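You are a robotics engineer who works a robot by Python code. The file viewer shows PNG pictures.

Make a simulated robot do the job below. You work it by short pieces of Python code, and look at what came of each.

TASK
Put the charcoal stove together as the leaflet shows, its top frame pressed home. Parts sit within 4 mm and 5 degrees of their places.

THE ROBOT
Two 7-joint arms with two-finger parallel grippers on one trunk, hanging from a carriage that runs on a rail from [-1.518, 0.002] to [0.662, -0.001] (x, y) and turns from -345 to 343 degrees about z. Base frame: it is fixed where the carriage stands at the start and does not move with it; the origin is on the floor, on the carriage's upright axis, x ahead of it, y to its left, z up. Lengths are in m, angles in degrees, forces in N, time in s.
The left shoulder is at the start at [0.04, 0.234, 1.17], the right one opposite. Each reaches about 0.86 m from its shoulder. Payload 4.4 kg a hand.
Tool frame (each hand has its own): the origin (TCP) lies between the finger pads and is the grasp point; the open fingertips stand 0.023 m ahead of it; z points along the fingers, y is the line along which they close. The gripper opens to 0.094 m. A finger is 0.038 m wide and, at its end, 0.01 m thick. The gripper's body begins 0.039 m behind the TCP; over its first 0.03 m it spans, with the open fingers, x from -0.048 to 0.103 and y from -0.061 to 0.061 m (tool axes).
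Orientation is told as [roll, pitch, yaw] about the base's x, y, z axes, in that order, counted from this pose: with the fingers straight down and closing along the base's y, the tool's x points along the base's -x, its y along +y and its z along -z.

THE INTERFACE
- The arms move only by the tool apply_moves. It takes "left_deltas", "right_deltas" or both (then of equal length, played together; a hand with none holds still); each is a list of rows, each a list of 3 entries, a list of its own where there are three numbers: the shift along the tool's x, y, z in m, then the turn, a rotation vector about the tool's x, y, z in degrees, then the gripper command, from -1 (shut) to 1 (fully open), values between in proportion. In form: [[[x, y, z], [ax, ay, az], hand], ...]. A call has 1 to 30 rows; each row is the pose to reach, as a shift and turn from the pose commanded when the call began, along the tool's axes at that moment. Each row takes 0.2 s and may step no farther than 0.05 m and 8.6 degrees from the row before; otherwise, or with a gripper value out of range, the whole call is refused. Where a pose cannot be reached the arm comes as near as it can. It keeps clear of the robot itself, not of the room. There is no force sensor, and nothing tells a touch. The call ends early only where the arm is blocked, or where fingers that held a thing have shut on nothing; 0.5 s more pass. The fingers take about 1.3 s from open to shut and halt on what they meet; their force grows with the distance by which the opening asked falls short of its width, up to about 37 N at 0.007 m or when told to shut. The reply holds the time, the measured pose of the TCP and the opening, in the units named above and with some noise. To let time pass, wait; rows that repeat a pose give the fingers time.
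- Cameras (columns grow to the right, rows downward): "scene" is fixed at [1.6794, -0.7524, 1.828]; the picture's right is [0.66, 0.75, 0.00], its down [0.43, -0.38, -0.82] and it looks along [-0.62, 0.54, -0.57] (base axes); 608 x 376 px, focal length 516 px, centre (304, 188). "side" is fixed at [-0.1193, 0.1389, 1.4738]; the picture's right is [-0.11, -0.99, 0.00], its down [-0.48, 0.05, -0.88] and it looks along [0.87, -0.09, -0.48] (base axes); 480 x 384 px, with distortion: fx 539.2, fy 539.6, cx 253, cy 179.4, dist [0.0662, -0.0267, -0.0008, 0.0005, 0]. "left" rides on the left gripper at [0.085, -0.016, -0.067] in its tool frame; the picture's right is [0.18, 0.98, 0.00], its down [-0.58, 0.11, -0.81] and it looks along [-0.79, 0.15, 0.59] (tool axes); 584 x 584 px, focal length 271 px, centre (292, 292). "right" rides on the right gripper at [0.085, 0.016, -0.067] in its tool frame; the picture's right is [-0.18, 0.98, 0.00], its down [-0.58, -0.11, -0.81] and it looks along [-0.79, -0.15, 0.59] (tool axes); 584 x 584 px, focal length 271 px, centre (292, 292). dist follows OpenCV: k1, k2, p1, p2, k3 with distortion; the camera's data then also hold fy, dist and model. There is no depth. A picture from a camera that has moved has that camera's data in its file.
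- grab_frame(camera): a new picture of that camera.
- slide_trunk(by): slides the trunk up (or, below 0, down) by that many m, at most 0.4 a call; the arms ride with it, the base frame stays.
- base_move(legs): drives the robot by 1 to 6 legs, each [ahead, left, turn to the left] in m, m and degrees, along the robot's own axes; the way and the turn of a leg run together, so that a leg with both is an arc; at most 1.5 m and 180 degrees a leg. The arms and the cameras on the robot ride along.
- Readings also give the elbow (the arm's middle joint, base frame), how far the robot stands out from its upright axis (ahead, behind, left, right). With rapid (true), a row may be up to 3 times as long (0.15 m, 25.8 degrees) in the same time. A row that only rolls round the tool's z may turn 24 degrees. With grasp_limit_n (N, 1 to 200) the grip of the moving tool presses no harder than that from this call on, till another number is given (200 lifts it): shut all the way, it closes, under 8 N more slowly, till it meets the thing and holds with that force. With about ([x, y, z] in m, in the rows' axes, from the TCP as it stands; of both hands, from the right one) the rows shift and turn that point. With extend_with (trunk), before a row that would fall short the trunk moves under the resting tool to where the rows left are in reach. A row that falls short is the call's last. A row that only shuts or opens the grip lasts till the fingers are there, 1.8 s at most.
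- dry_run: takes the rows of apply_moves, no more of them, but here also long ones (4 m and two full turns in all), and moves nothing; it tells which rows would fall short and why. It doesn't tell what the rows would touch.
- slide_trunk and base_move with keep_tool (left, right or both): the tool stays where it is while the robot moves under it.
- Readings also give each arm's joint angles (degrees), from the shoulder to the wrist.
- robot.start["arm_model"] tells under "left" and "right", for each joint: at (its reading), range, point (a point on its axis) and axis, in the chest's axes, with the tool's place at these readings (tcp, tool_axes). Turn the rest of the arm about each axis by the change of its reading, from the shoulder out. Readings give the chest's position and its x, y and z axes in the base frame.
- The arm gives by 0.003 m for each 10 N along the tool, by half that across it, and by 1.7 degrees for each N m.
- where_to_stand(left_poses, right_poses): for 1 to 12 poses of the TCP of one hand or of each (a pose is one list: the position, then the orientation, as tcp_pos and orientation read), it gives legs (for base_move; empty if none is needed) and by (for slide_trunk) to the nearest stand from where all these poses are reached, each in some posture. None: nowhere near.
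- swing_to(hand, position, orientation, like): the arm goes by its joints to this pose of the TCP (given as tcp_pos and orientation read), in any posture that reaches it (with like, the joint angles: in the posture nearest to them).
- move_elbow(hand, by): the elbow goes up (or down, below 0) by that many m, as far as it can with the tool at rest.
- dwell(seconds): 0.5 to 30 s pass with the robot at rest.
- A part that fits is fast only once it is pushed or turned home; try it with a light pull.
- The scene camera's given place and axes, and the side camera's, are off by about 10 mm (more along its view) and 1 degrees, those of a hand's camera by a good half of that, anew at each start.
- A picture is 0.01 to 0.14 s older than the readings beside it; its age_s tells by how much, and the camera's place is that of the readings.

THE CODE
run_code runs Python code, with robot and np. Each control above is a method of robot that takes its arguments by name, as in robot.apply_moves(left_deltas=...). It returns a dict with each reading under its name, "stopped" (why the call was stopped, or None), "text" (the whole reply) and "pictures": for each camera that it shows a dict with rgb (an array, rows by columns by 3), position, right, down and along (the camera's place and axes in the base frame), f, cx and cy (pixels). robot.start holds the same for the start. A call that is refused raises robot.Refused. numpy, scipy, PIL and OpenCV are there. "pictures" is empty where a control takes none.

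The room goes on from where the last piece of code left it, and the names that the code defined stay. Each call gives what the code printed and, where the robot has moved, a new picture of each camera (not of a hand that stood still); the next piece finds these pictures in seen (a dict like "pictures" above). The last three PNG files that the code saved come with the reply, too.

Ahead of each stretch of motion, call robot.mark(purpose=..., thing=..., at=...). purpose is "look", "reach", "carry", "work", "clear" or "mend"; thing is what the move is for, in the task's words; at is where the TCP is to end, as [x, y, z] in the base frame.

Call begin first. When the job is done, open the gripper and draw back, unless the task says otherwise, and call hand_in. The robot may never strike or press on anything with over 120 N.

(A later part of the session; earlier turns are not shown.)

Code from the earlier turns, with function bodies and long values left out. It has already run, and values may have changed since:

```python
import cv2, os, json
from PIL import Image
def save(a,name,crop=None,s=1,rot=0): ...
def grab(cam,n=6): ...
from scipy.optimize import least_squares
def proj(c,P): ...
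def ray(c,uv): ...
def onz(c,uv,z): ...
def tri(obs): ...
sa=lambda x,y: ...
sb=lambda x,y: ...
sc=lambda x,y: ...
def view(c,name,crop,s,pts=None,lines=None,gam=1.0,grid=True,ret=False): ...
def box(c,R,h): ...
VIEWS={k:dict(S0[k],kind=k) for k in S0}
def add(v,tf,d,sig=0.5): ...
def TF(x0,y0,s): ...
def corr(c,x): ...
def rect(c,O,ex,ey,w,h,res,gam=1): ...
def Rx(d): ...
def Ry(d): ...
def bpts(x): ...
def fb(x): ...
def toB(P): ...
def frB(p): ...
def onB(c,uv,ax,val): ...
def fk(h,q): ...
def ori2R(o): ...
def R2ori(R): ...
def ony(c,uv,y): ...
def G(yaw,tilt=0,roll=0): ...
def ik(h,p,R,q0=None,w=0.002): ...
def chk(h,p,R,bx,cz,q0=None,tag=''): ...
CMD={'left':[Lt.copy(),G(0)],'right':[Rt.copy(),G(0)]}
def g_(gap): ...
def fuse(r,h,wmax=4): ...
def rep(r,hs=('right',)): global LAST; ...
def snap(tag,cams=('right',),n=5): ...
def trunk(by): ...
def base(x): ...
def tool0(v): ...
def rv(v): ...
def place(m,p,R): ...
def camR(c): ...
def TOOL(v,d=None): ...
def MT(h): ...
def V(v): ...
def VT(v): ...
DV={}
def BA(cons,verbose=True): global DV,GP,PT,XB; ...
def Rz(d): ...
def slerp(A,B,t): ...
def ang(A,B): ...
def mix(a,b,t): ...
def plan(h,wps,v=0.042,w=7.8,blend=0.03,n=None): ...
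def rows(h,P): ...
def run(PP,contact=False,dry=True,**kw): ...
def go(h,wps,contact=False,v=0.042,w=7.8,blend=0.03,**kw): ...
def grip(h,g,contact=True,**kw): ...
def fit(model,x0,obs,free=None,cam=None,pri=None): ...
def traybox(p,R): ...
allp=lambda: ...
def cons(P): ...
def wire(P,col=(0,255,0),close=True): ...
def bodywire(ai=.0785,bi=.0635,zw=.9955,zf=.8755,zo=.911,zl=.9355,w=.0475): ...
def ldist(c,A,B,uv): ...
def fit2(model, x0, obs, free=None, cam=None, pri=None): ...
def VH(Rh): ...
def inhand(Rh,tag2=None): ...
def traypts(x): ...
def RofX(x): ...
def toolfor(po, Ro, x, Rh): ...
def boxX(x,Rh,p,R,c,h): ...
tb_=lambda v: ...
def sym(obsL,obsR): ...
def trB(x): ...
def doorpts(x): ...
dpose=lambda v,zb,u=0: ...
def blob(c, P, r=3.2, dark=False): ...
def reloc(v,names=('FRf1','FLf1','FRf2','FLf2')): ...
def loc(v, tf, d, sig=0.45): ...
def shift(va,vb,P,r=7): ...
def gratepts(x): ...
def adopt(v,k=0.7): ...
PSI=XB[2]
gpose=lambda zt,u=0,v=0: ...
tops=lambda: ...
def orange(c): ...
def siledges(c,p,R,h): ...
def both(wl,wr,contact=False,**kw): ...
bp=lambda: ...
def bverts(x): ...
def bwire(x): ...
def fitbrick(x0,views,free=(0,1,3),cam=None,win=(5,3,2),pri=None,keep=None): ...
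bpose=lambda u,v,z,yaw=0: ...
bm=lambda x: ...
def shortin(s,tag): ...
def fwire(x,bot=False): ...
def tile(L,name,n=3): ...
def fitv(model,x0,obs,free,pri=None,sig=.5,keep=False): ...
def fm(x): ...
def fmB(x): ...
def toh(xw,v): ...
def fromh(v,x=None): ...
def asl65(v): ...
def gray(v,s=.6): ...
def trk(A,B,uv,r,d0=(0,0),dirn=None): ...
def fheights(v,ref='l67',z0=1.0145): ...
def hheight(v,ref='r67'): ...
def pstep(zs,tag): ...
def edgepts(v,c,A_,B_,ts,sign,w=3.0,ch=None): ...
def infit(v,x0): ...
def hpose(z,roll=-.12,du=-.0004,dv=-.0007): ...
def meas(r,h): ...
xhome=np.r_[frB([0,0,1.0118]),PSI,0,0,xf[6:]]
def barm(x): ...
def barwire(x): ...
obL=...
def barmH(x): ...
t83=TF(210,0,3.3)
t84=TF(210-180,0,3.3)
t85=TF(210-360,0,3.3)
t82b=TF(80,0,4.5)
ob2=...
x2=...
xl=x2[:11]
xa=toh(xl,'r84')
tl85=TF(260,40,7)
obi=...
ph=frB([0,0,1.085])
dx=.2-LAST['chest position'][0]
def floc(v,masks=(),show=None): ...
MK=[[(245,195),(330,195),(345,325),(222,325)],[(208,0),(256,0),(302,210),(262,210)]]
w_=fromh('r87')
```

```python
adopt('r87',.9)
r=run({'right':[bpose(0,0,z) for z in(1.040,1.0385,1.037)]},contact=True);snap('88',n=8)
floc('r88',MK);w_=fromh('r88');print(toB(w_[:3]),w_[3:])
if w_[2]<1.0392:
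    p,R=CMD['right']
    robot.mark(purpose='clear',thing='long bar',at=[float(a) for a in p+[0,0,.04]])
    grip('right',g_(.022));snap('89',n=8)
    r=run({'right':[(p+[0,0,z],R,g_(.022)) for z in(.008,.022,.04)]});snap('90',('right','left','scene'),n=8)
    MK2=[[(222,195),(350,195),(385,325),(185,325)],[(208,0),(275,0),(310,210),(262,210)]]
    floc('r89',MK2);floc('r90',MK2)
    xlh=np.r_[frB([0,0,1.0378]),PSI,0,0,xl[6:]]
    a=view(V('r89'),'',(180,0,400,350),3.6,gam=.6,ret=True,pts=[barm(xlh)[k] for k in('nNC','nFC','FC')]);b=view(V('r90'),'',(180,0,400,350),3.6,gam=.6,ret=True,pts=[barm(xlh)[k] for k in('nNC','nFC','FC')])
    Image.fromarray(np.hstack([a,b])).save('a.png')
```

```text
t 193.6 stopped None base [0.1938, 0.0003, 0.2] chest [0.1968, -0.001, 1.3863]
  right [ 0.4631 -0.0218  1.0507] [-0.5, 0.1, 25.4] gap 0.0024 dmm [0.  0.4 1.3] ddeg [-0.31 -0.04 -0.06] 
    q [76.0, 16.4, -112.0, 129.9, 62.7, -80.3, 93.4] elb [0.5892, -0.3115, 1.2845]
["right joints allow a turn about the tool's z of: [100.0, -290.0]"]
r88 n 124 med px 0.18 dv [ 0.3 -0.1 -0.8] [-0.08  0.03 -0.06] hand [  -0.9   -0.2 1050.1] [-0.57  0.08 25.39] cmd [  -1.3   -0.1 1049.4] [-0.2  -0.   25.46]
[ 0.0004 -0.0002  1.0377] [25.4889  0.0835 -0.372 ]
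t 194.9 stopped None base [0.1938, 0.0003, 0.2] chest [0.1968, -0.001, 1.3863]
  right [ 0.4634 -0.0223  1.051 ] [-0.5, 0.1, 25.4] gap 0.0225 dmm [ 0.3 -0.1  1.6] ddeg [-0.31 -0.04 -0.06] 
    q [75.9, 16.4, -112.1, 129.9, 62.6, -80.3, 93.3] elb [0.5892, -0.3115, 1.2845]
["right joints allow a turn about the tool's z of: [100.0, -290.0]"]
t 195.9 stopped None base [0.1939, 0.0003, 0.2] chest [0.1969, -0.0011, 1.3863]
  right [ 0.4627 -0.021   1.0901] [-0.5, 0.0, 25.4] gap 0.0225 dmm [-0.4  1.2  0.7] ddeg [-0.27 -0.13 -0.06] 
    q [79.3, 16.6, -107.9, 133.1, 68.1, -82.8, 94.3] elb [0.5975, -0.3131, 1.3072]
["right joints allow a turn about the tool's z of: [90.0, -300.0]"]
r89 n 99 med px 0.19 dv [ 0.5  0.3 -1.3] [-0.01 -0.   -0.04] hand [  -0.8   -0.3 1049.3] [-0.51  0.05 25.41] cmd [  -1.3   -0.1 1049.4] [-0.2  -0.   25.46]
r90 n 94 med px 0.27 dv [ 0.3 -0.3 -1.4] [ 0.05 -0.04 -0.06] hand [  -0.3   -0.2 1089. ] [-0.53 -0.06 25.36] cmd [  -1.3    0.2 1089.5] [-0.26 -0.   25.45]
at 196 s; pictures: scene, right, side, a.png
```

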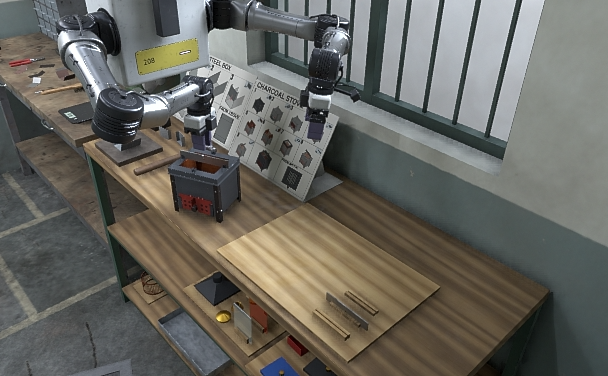

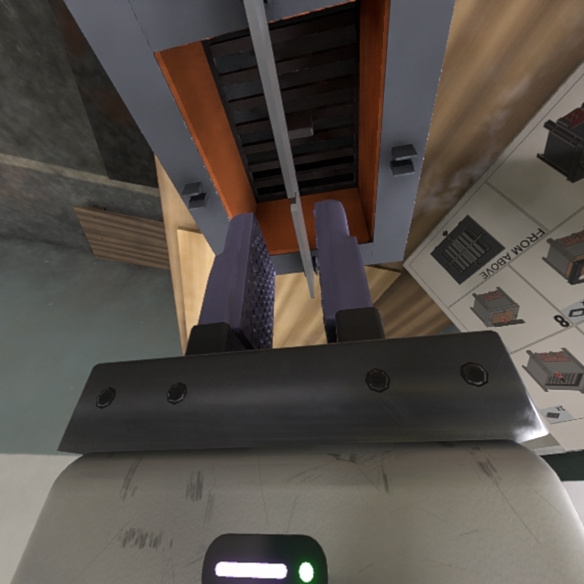

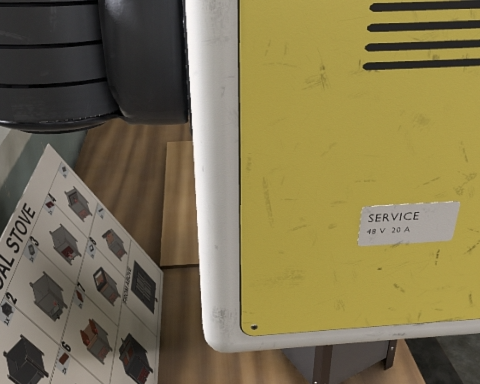

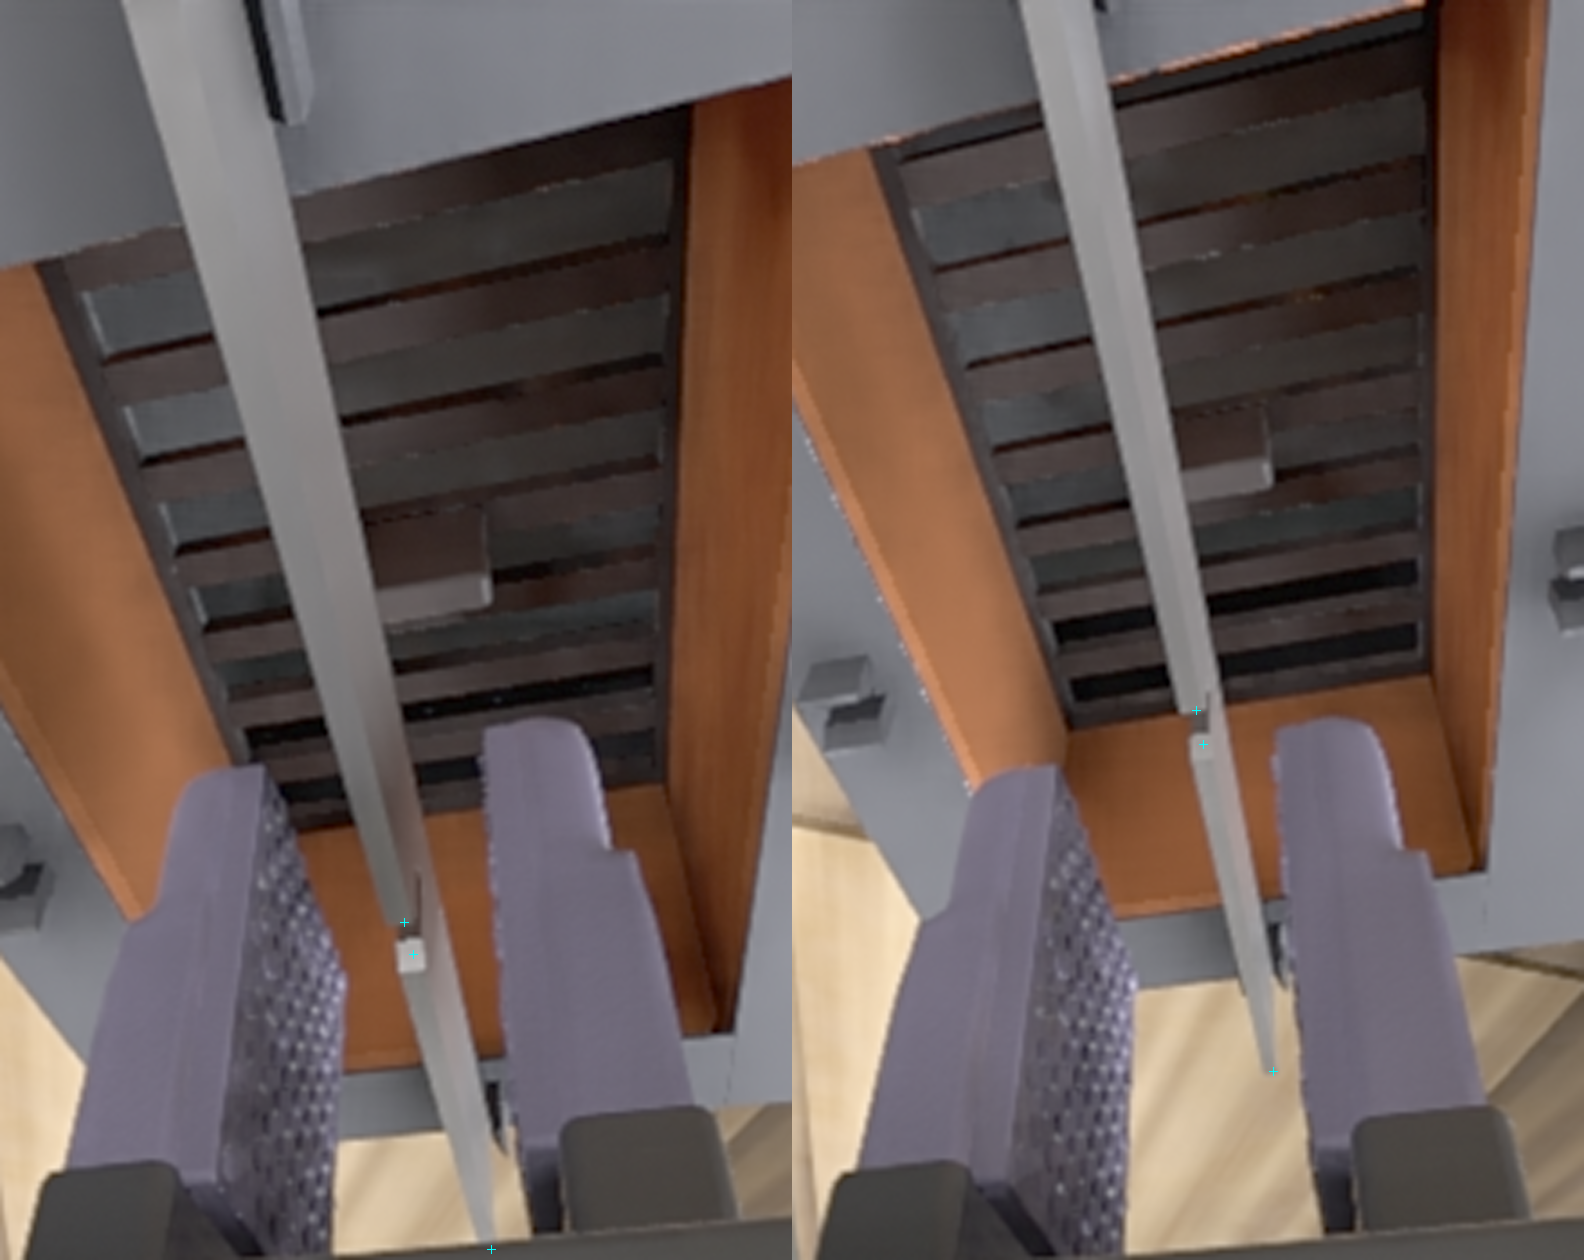

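```python
xsb=np.r_[1.093,-.038,.8854,0,0,0,.0702,.0013,.026,.002,.012]
obS=[('r82',t82b,[('NR',(94,157)),('NL',(124,147)),('bNL',(232,85)),('top',(507,881)),(('NL','FL'),(627,1071)),(('NR','FR'),(622,1097))]),
 ('l82',TF(84,0,3),[('FC',(970,367)),('bFL',(958,335))]),('l85',tl85,[('FC',(1031,573))]),
 ('l61',TF(0,0,2),[('NC',(955,178)),('bNL',(942,155))])]
xsb=fitv(barm,xsb,obS,free=(0,1,2,3,5,6,8),pri=lambda x:[(x[2]-x[8]-.859)/.0005,(x[6]-.0702)/.001,x[5]/2])
robot.mark(purpose='reach',thing='short bar',at=[float(xsb[0]+.027),float(xsb[1]),.897])
base(.55)
r=go('right',[(np.array([xsb[0]+.027,xsb[1],.95]),G(0),g_(.022))])
snap('91',('right','left','scene','side'),n=8)
view(V('r91'),'a.png',(170,0,490,340),3.8,gam=.6,pts=[barm(xsb)[k] for k in('NC','FC','top')])
view(V('l91'),'b.png',(260,60,460,220),7,gam=.7,pts=[barm(xsb)[k] for k in('NC','FC','top')])
view(V('side91'),'c.png',(240,190,420,350),8,gam=.7,pts=[barm(xlh)[k] for k in('NC','FC','top','mid')]+[fm(xhome)[k] for k in('NR','NL','FR','FL')])
```

```text
fit [ 1.0934 -0.036   0.885   0.1115  0.     -0.3443  0.0692  0.0013  0.0259  0.002   0.012 ] 
 +- [0.0004 0.0005 0.0007 0.1704 0.9487 0.0003 0.0008] 
 res [ 0.3 -0.1 -0.2  0.3 -0.3 -0.3  0.6 -0.4 -0.5 -0.2 -0.3  0.3  0.4 -0.7 -0.   0.  -0.1  0.2  0.4 -0.1]
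l61 [ 0.5 -0.1  0.2] [-0.02 -0.08  0.03]
l82 [-0.   0.5  0.3] [0.09 0.01 0.05]
l85 [-0.2  0.3  0.4] [0.03 0.05 0.01]
r82 [ 0.7 -0.8 -0.9] [-0.05  0.08 -0.04]
t 198.5 stopped None base [0.5479, -0.0008, 0.3] chest [0.5513, -0.0004, 1.3866]
  left [1.1234 0.1475 1.2101] [0.0, -7.9, -130.4] gap 0.0935 dmm [ 0.8 -1.9  1. ] ddeg [ 0.  -0.  -0.1] 
    q [83.3, 32.4, -82.2, 87.0, 91.9, -92.0, -75.9] elb [0.921, 0.4088, 1.3478]
  right [ 0.8177 -0.023   1.0895] [-0.5, 0.1, 25.3] gap 0.0225 dmm [ 1.6 -1.  -0. ] ddeg [-0.26 -0.01 -0.15] 
    q [79.3, 16.6, -108.0, 133.1, 68.1, -82.8, 94.3] elb [0.9508, -0.3136, 1.3049]
t 201.6 stopped None base [0.5484, -0.0008, 0.3] chest [0.5516, -0.0003, 1.3866]
  right [ 1.1189 -0.0348  0.9511] [-0.3, -0.2, 0.0] gap 0.0225 dmm [-1.5  1.2  1.1] ddeg [-0.3 -0.2 -0. ] 
    q [69.8, 10.1, -104.0, 64.0, 78.3, -66.3, 59.0] elb [0.9412, -0.2708, 1.2479]
["right joints allow a turn about the tool's z of: [110.0, -230.0]"]
at 202 s; pictures: scene, right, left, side, a.png, b.png, c.png
```

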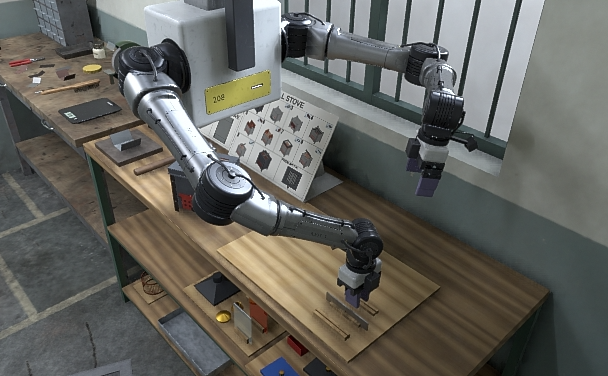

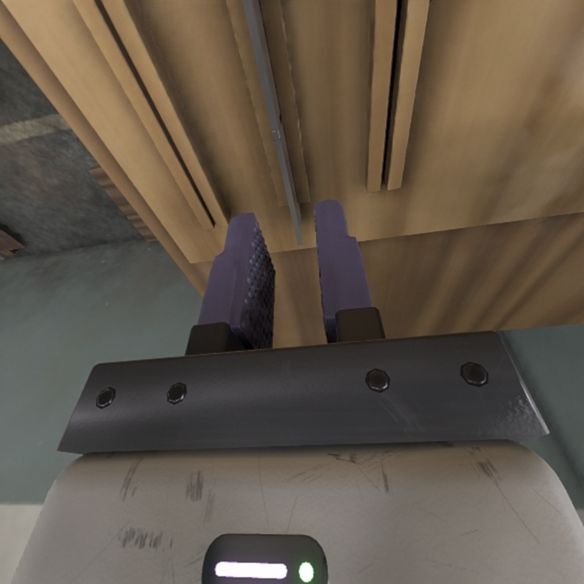

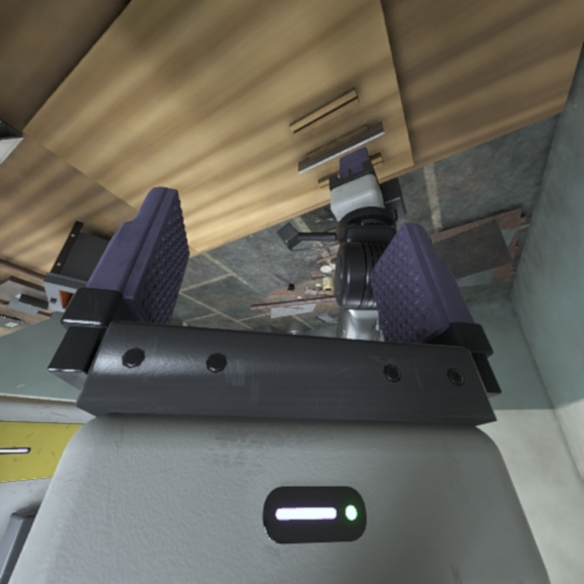

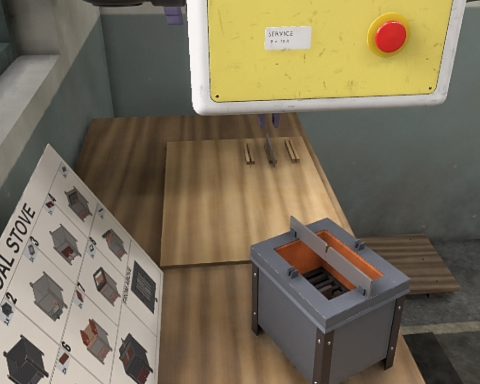

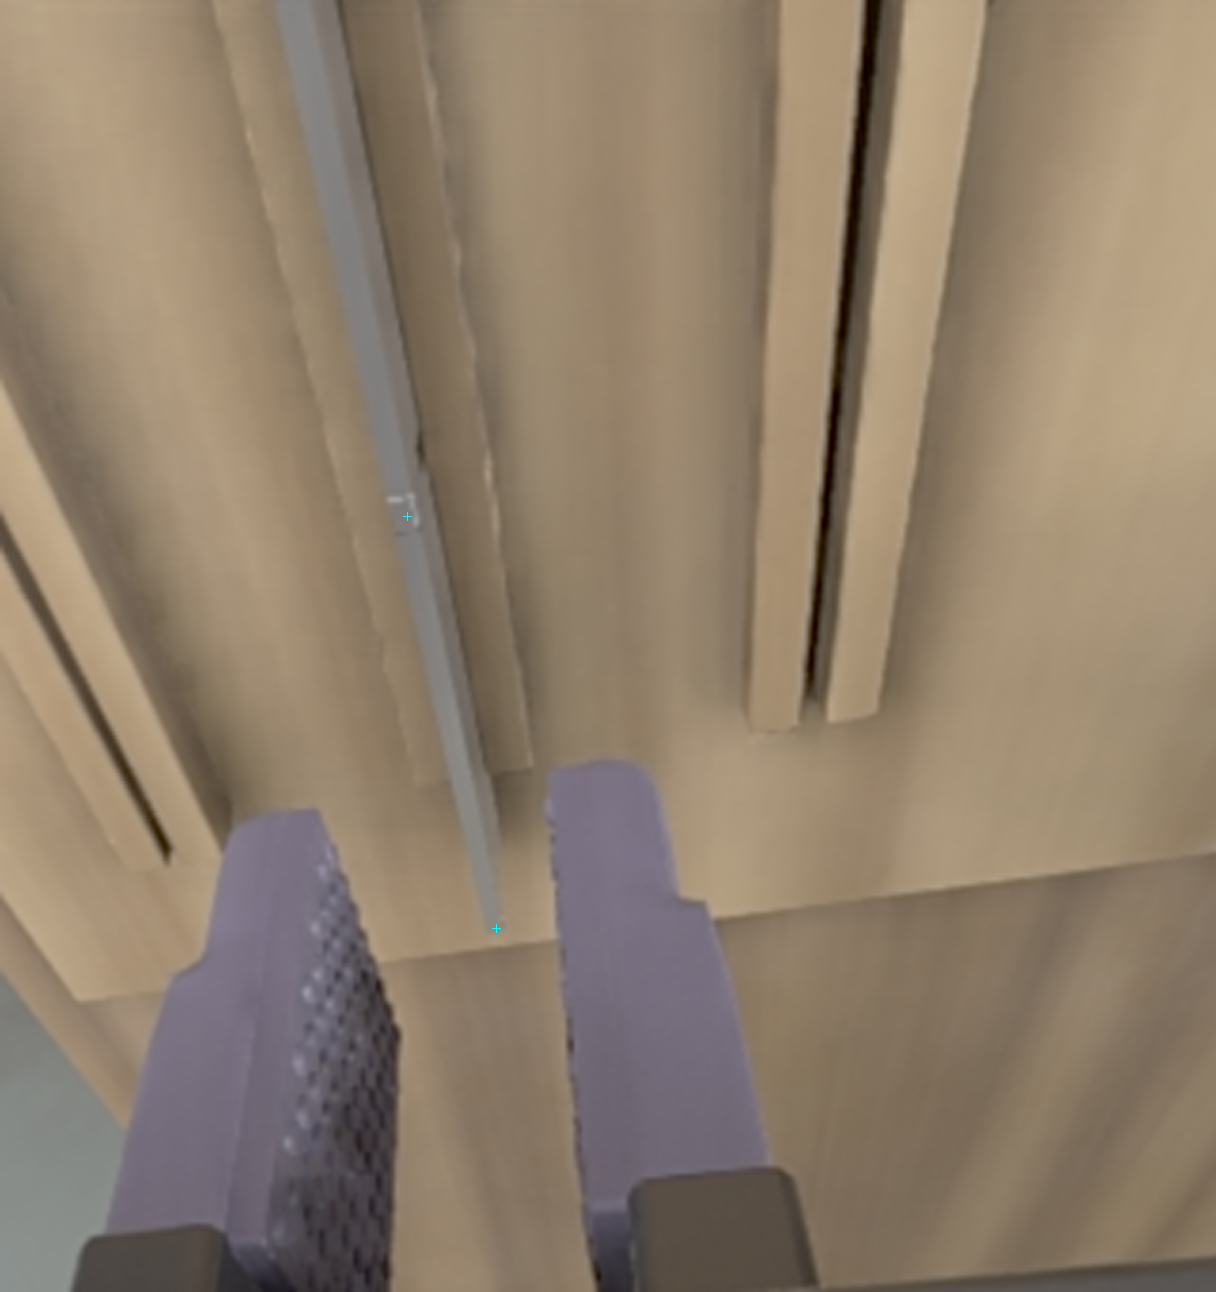

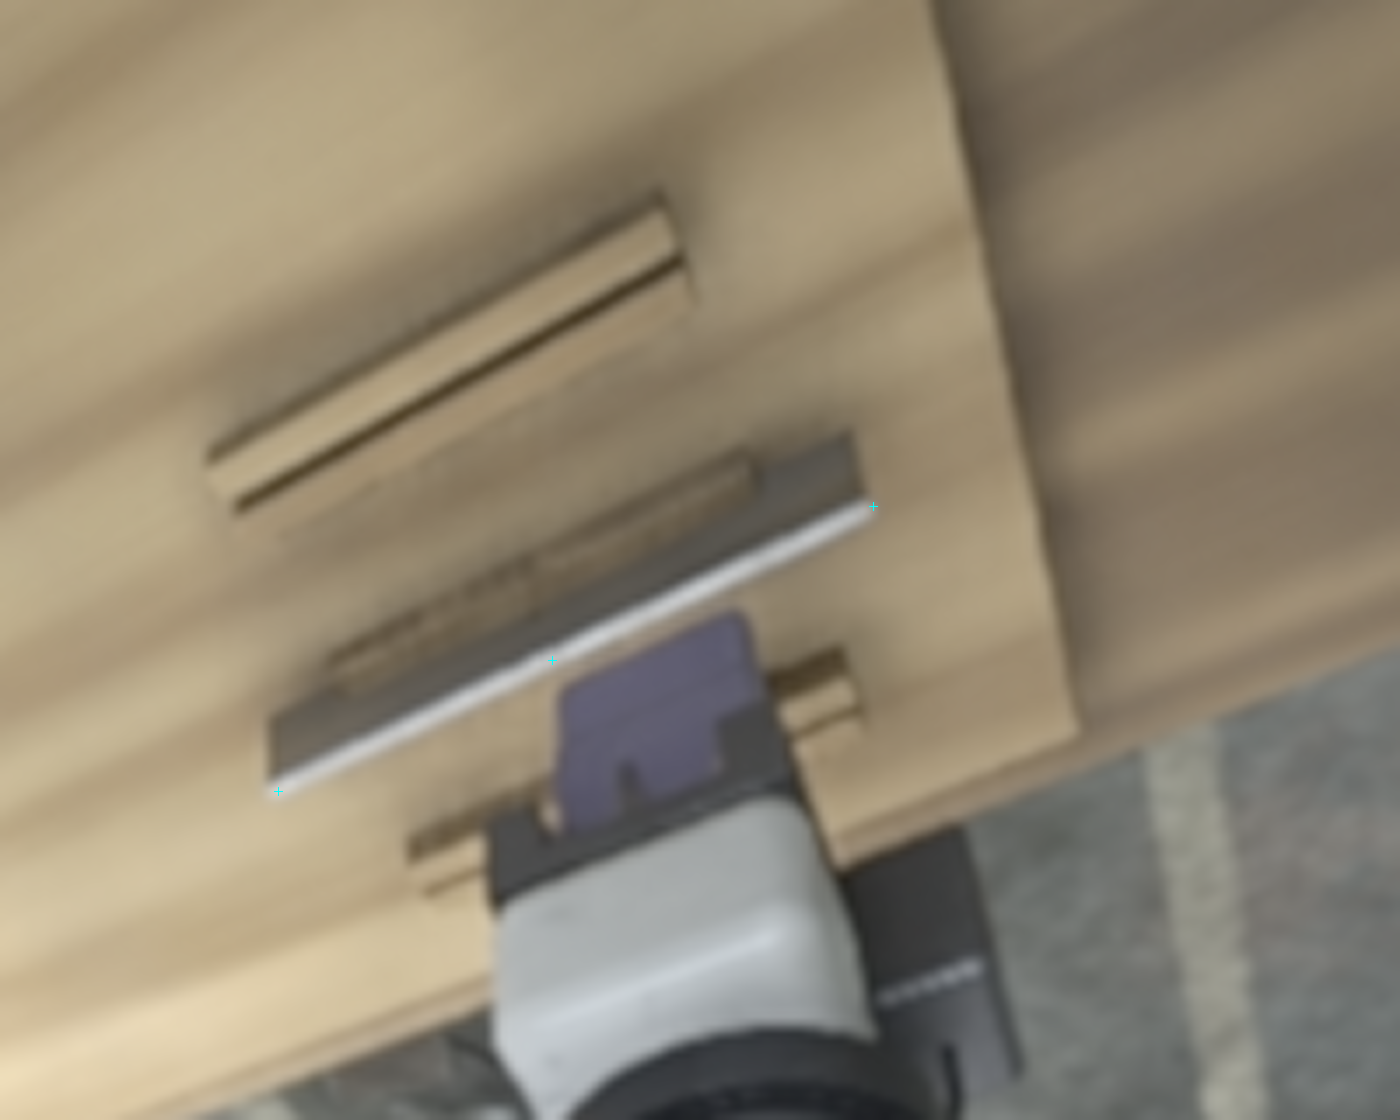

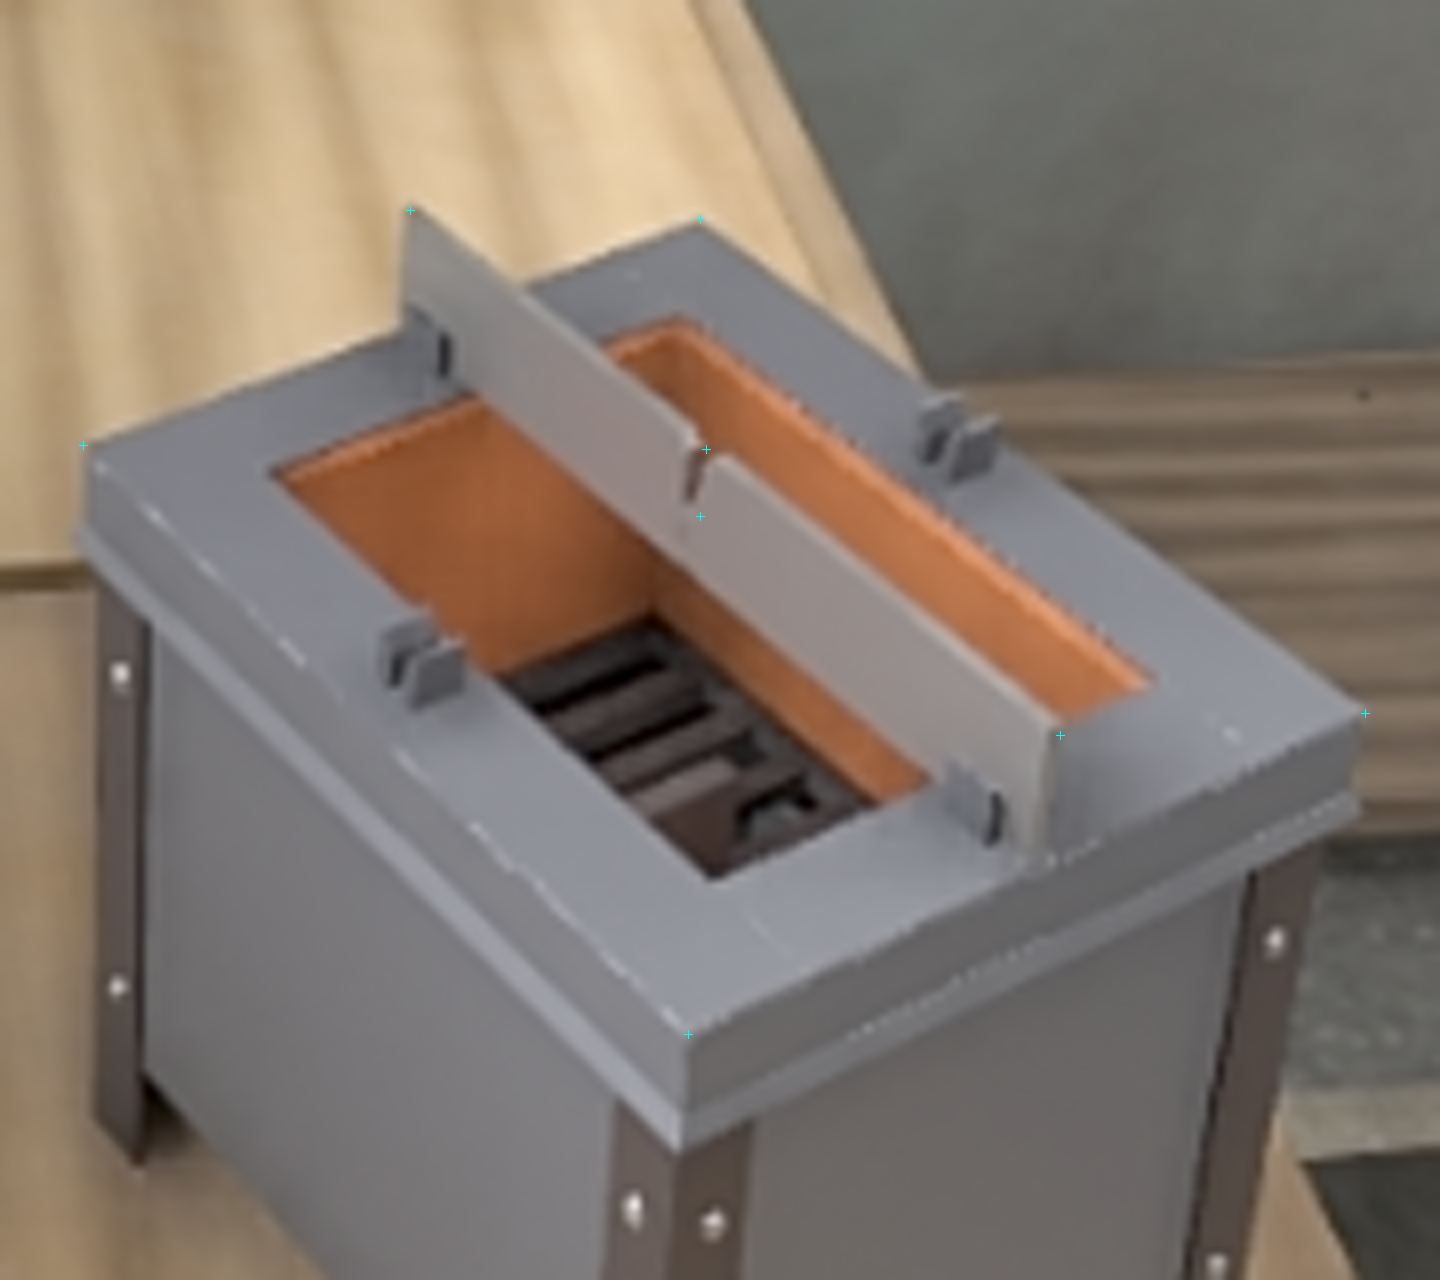

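```python
t91=TF(170,0,3.8)
obS2=obS+[('r91',t91,[('nNC',(401,497)),('nFC',(408,533)),('FC',(494,930)),(('NR','FR'),(276,2)),(('NL','FL'),(309,2)),(('NR','FR'),(452,782))]),
 ('l91',TF(260,60,7),[('NC',(269,794)),('FC',(873,507)),('bFL',(849,428)),('bNL',(270,719))])]
xsb=fitv(barm,xsb,obS2,free=(0,1,2,3,5,6,8,9),pri=lambda x:[(x[2]-x[8]-.859)/.0005,(x[6]-.0702)/.001,x[5]/2],keep=('r91','l91'))
print(TOOL('r91')[0],R2ori(TOOL('r91')[1]),CMD['right'][0],R2ori(CMD['right'][1]))
adopt('r91',.9)
pg=np.array([xsb[0]+.028,xsb[1],.8968]);Rg=G(0)
r=run({'right':[(pg+[0,0,z],Rg,g_(.022)) for z in(.036,.018,.006,0)]},contact=True);snap('92',n=8)
grip('right',-1);snap('93',n=8)
robot.mark(purpose='carry',thing='short bar',at=[float(a) for a in frB([0,.028,1.05])])
r=run({'right':[(pg+[0,0,z],Rg,-1) for z in(.004,.012,.024,.04)]});snap('94',('right','left'),n=8)
L=[view(V(k),'',(210,0,390,360),3.3,gam=.6,ret=True,pts=[barm(xsb)[k] for k in('FC',)] if k=='r92' else None) for k in('r92','r93','r94')]
Image.fromarray(np.hstack(L)).save('a.png')
view(V('l94'),'b.png',(260,60,460,220),7,gam=.7)
```

```text
fit [ 1.0934 -0.0361  0.8849  0.0076  0.     -0.2731  0.0695  0.0013  0.0258  0.0021  0.012 ] 
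 +- [0.0003 0.0004 0.0006 0.1183 0.8632 0.0002 0.0007 0.0002] 
 res [ 0.4 -0.2 -0.1  0.2 -0.3 -0.3  0.6 -0.2 -0.7 -0.3 -0.2  0.3  0.4 -0.6  0.   0.  -0.2  0.2  0.4 -0.1 -0.2  0.1  0.   0.1  0.1 -0.2  0.3 -0.4  0.4  0.5 -0.1
 -0.6  0.2  0.3 -0.   0.2 -0.2]
l61 [ 0.4 -0.1  0.1] [-0.01 -0.07  0.03]
l82 [0.  0.5 0.3] [ 0.08 -0.01  0.05]
l85 [-0.1  0.3  0.4] [0.03 0.04 0.02]
l91 [ 0.4 -0.2 -0.2] [-0.01 -0.07  0.03]
r82 [ 0.5 -0.8 -0.8] [-0.06  0.08 -0.07]
r91 [ 0.2  0.2 -0.3] [0.01 0.01 0.04]
[ 1.1194 -0.0334  0.9503] [-0.2606 -0.2349  0.1001] [ 1.1197 -0.0354  0.9506] [-0.15   -0.1    -0.0001]
t 202.9 stopped None base [0.5483, -0.0008, 0.3] chest [0.5517, -0.0004, 1.3866]
  right [ 1.1216 -0.0362  0.8968] [0.0, 0.2, 0.2] gap 0.0225 dmm [ 0.2 -0.1  0. ] ddeg [-0.   0.2  0.2] 
    q [64.2, 6.6, -103.4, 53.5, 77.5, -62.5, 53.1] elb [0.9262, -0.2474, 1.216]
["right joints allow a turn about the tool's z of: [120.0, -220.0]"]
t 203.8 stopped None base [0.5484, -0.0008, 0.3] chest [0.5516, -0.0004, 1.3866]
  right [ 1.1217 -0.0363  0.8967] [0.0, 0.2, 0.1] gap 0.0019 dmm [ 0.3 -0.2 -0.1] ddeg [-0.   0.2  0.1] 
    q [64.2, 6.6, -103.4, 53.5, 77.5, -62.5, 53.1] elb [0.9262, -0.2474, 1.216]
["right joints allow a turn about the tool's z of: [120.0, -220.0]"]
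t 205.0 stopped None base [0.5484, -0.0008, 0.3] chest [0.5505, -0.0002, 1.385]
  right [ 1.1218 -0.0367  0.937 ] [0.0, 0.1, 0.2] gap 0.0019 dmm [ 0.4 -0.6  0.2] ddeg [-0.   0.1  0.2] 
    q [68.8, 9.6, -104.2, 61.7, 78.8, -65.2, 57.2] elb [0.9372, -0.2695, 1.2435]
["right joints allow a turn about the tool's z of: [120.0, -230.0]"]
at 205 s; pictures: scene, right, side, a.png, b.png
```

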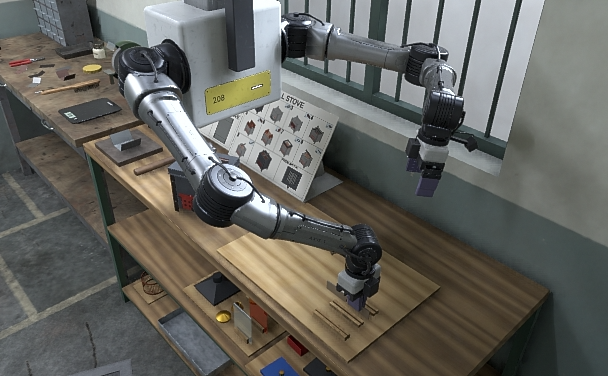

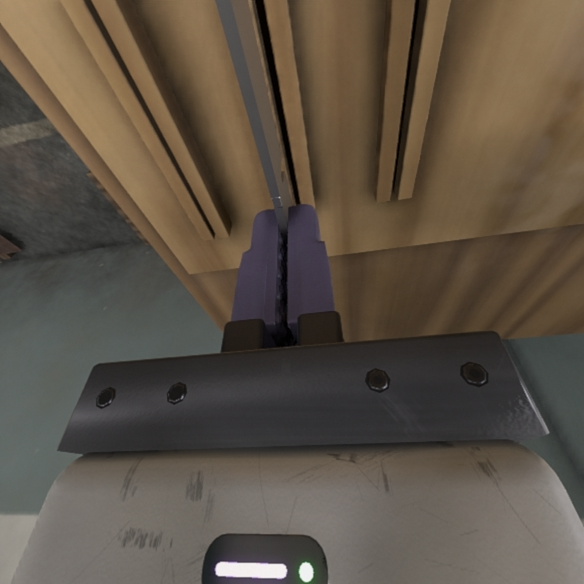

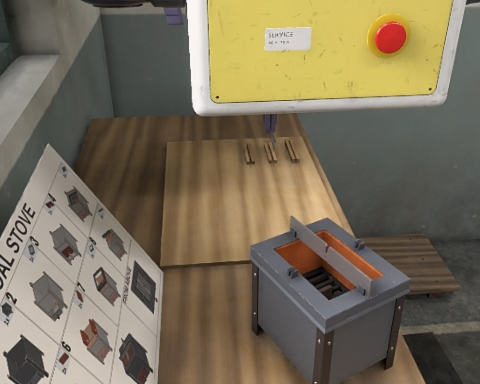

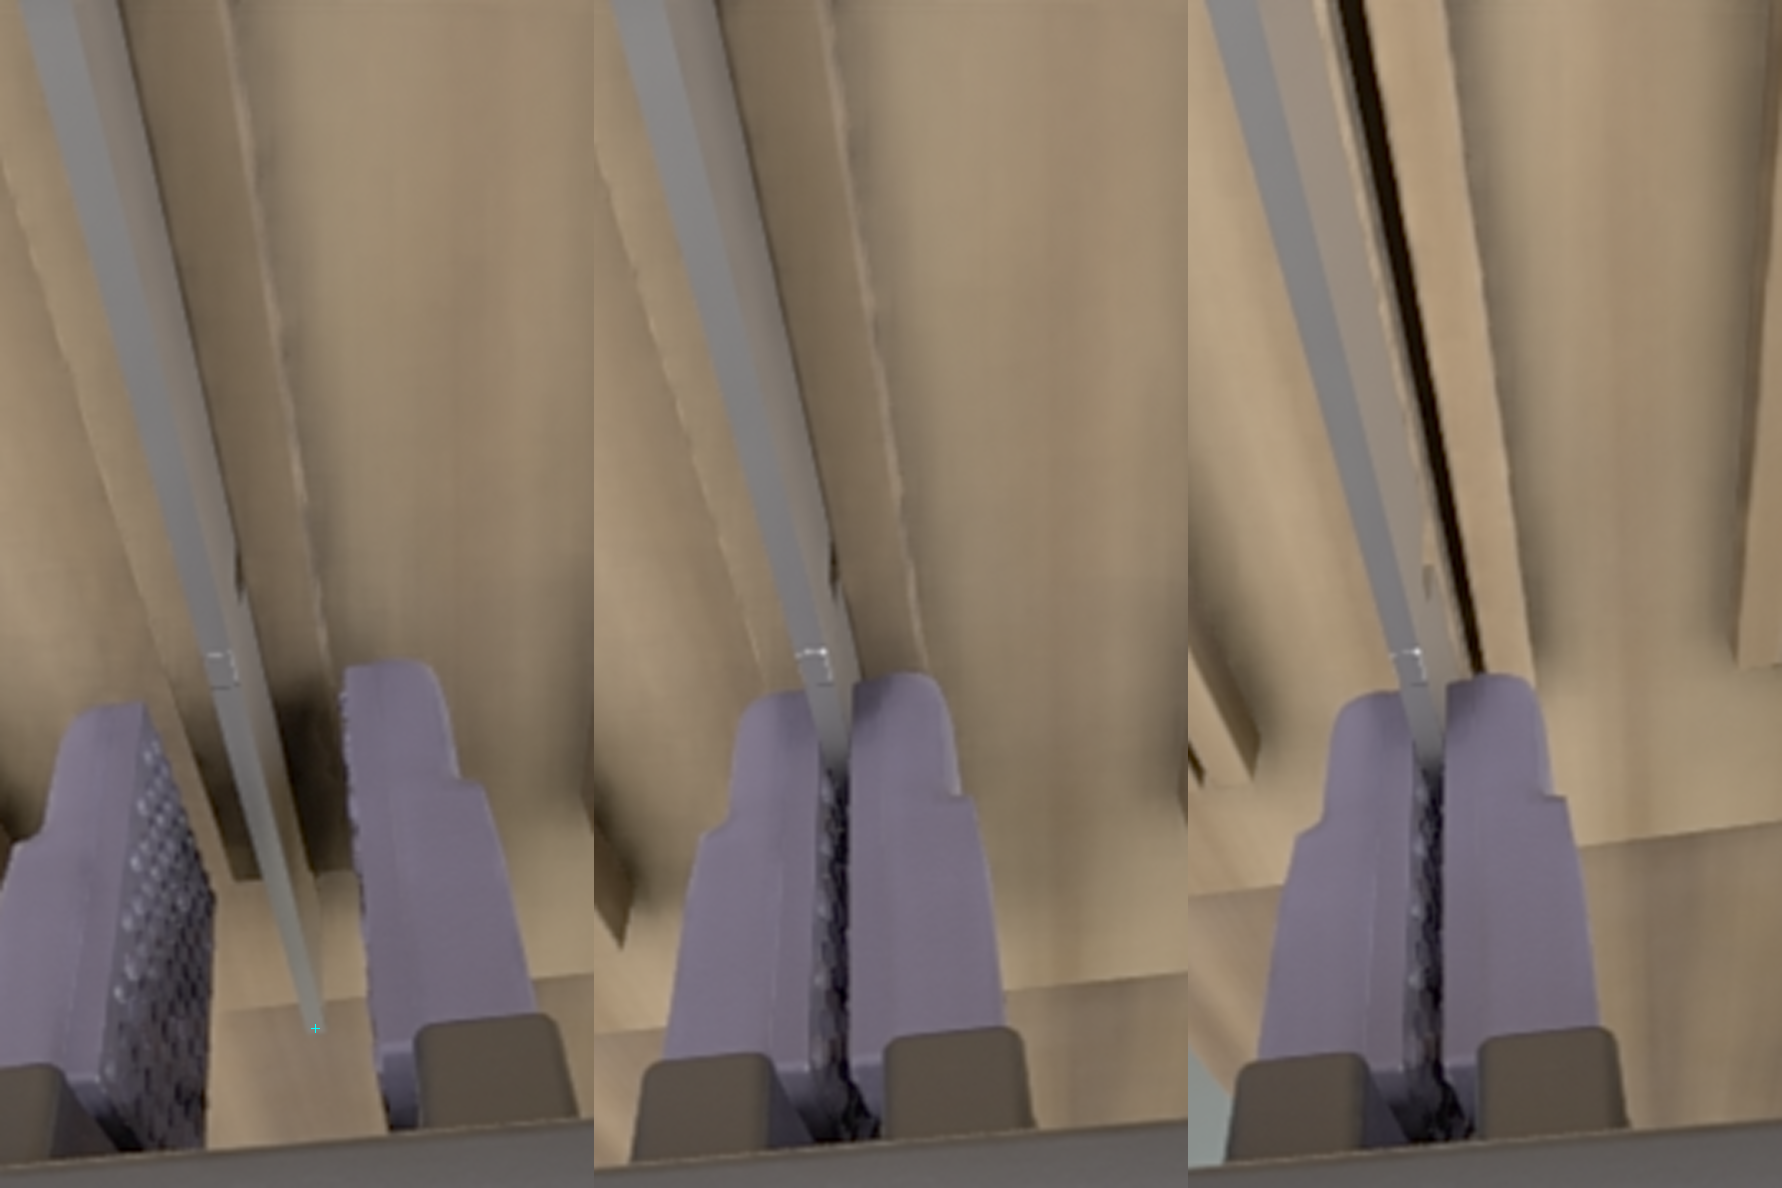

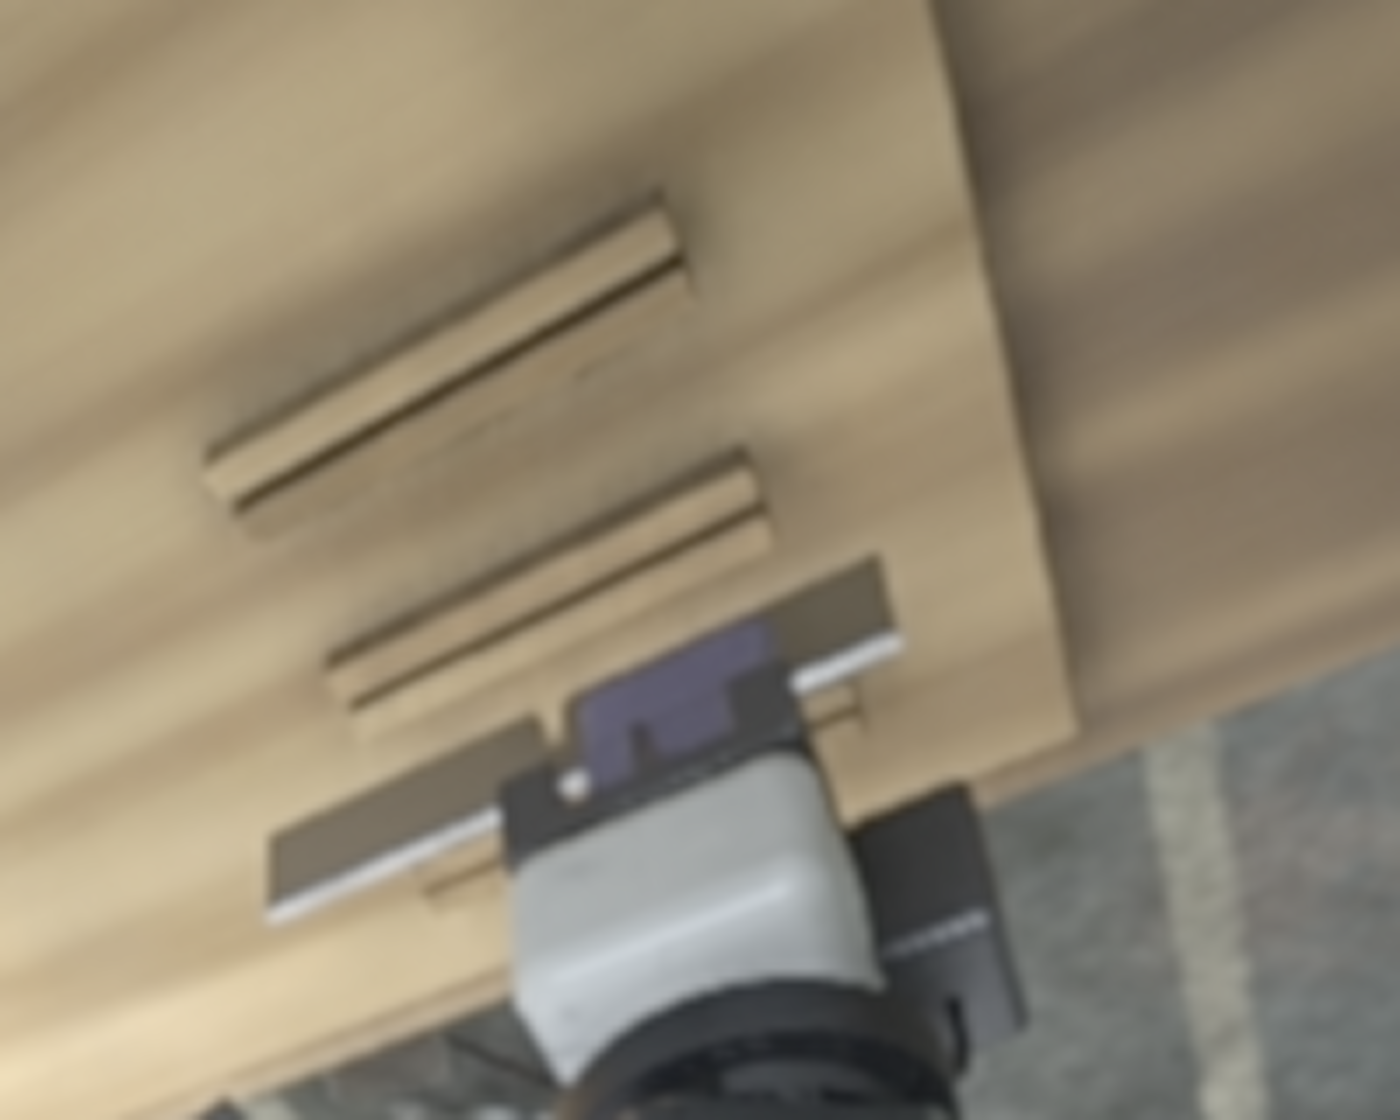

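```python
obS3=obS2+[('r92',t83,[('nNC',(218,654)),('nFC',(226,687)),('FC',(317,1031)),(('NR','FR'),(22,2)),(('NL','FL'),(67,2))])]
xsb=fitv(barm,xsb,obS3,free=(0,1,2,3,5,6,8,9),pri=lambda x:[(x[2]-x[8]-.859)/.0005,(x[6]-.0702)/.001,x[5]/2],keep=('r92',))
xa=toh(xsb,'r92');print('from pick',xa);DV['l94']=DV['l91']
obi=[('r94',t85,[(('NR','FR'),(1208,2)),(('NL','FL'),(1254,2)),(('bNL','bFL'),(1312,2)),('nNC',(1406,651)),('nFC',(1414,684))]),
 ('l94',TF(260,60,7),[('NC',(267,918)),('FC',(903,641)),('bFL',(878,552)),('bNL',(270,837))])]
xb=fit2(barm,np.r_[xa,xsb[6:]],obi,free=range(6),cam=inhand(G(0)),pri=lambda x:[(x[0]-xa[0])/.0007,(x[2]-xa[2])/.0007,(x[4]-xa[4])/.3])
ph=frB([0,.028,1.10]);dx=.2-LAST['chest position'][0]
r=go('right',[(np.array([1.03,-.03,1.02]),G(35),-1),(ph-[dx,0,0],G(PSI+90),-1)])
base(.2)
snap('95',('right','left','scene'),n=8)
view(V('r95'),'a.png',(0,0,584,380),2.7,gam=.6,lines=fwire(xhome),pts=[barm(xlh)[k] for k in('NC','FC','top','mid')])
```

```text
fit [ 1.0934 -0.036   0.885   0.0558  0.     -0.3496  0.0694  0.0013  0.0259  0.002   0.012 ] 
 +- [0.0003 0.0003 0.0005 0.0928 0.7914 0.0002 0.0006 0.0001] 
 res [ 0.3 -0.2 -0.1  0.2 -0.4 -0.3  0.7 -0.2 -0.6 -0.3 -0.2  0.3  0.4 -0.6  0.1  0.  -0.1  0.2  0.4 -0.1 -0.2  0.2 -0.  -0.1  0.1 -0.1  0.3 -0.4  0.4  0.5 -0.
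 -0.6  0.2  0.2 -0.1  0.1 -0.2 -0.2 -0.   0.   0.1 -0.1 -0.1  0.2 -0. ]
l61 [ 0.5 -0.1  0.2] [-0.02 -0.07  0.03]
l82 [0.  0.5 0.3] [ 0.09 -0.01  0.05]
l85 [-0.1  0.3  0.4] [0.03 0.04 0.02]
l91 [ 0.5 -0.3 -0.3] [-0.02 -0.08  0.04]
r82 [ 0.5 -0.8 -0.8] [-0.06  0.09 -0.06]
r91 [ 0.3  0.3 -0.3] [0.01 0.01 0.07]
r92 [-0.  -0.  -0.3] [ 0.    0.   -0.04]
from pick [-0.0278 -0.0001 -0.0117 -0.0949 -0.1836 -0.3947]
fit [-0.0282 -0.     -0.0114  0.0098 -0.1745  0.288   0.0694  0.0013  0.0259  0.002   0.012 ] 
 +- [0.0001 0.0001 0.0002 0.1229 0.1157 0.2582] 
 res [ 0.4 -0.1 -0.2 -0.4  0.  -0.1  0.3  0.7 -0.2 -0.6 -0.5  0.  -0.6  0.  -0.5 -0.7  0.3  0. ]
t 208.8 stopped None base [0.5484, -0.0008, 0.3] chest [0.5509, -0.0002, 1.3858]
  right [0.8032 0.0031 1.1003] [-0.2, -0.3, 115.6] gap 0.0019 dmm [ 0.6 -0.6  0.3] ddeg [ 0.36 -0.05  0.04] 
    q [87.2, 9.3, -112.8, 132.8, 71.5, -74.9, 11.0] elb [0.9647, -0.2669, 1.3539]
["right joints allow a turn about the tool's z of: [180.0, -200.0]"]
t 211.4 stopped None base [0.1935, 0.0008, 0.1] chest [0.1963, 0.0019, 1.386]
  left [0.7681 0.149  1.2095] [0.0, -7.9, -130.4] gap 0.0935 dmm [-4.4  1.5 -0.6] ddeg [ 0. -0.  0.] 
    q [83.2, 32.4, -82.2, 87.0, 91.9, -91.9, -75.9] elb [0.5658, 0.4087, 1.3528]
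  right [0.4481 0.0036 1.1014] [-0.3, -0.3, 115.5] gap 0.0019 dmm [-3.7  0.   1.3] ddeg [ 0.33 -0.13 -0.07] 
    q [87.2, 9.3, -112.8, 132.8, 71.5, -74.9, 11.0] elb [0.6095, -0.2656, 1.3544]
at 211 s; pictures: scene, right, left, side, a.png
```

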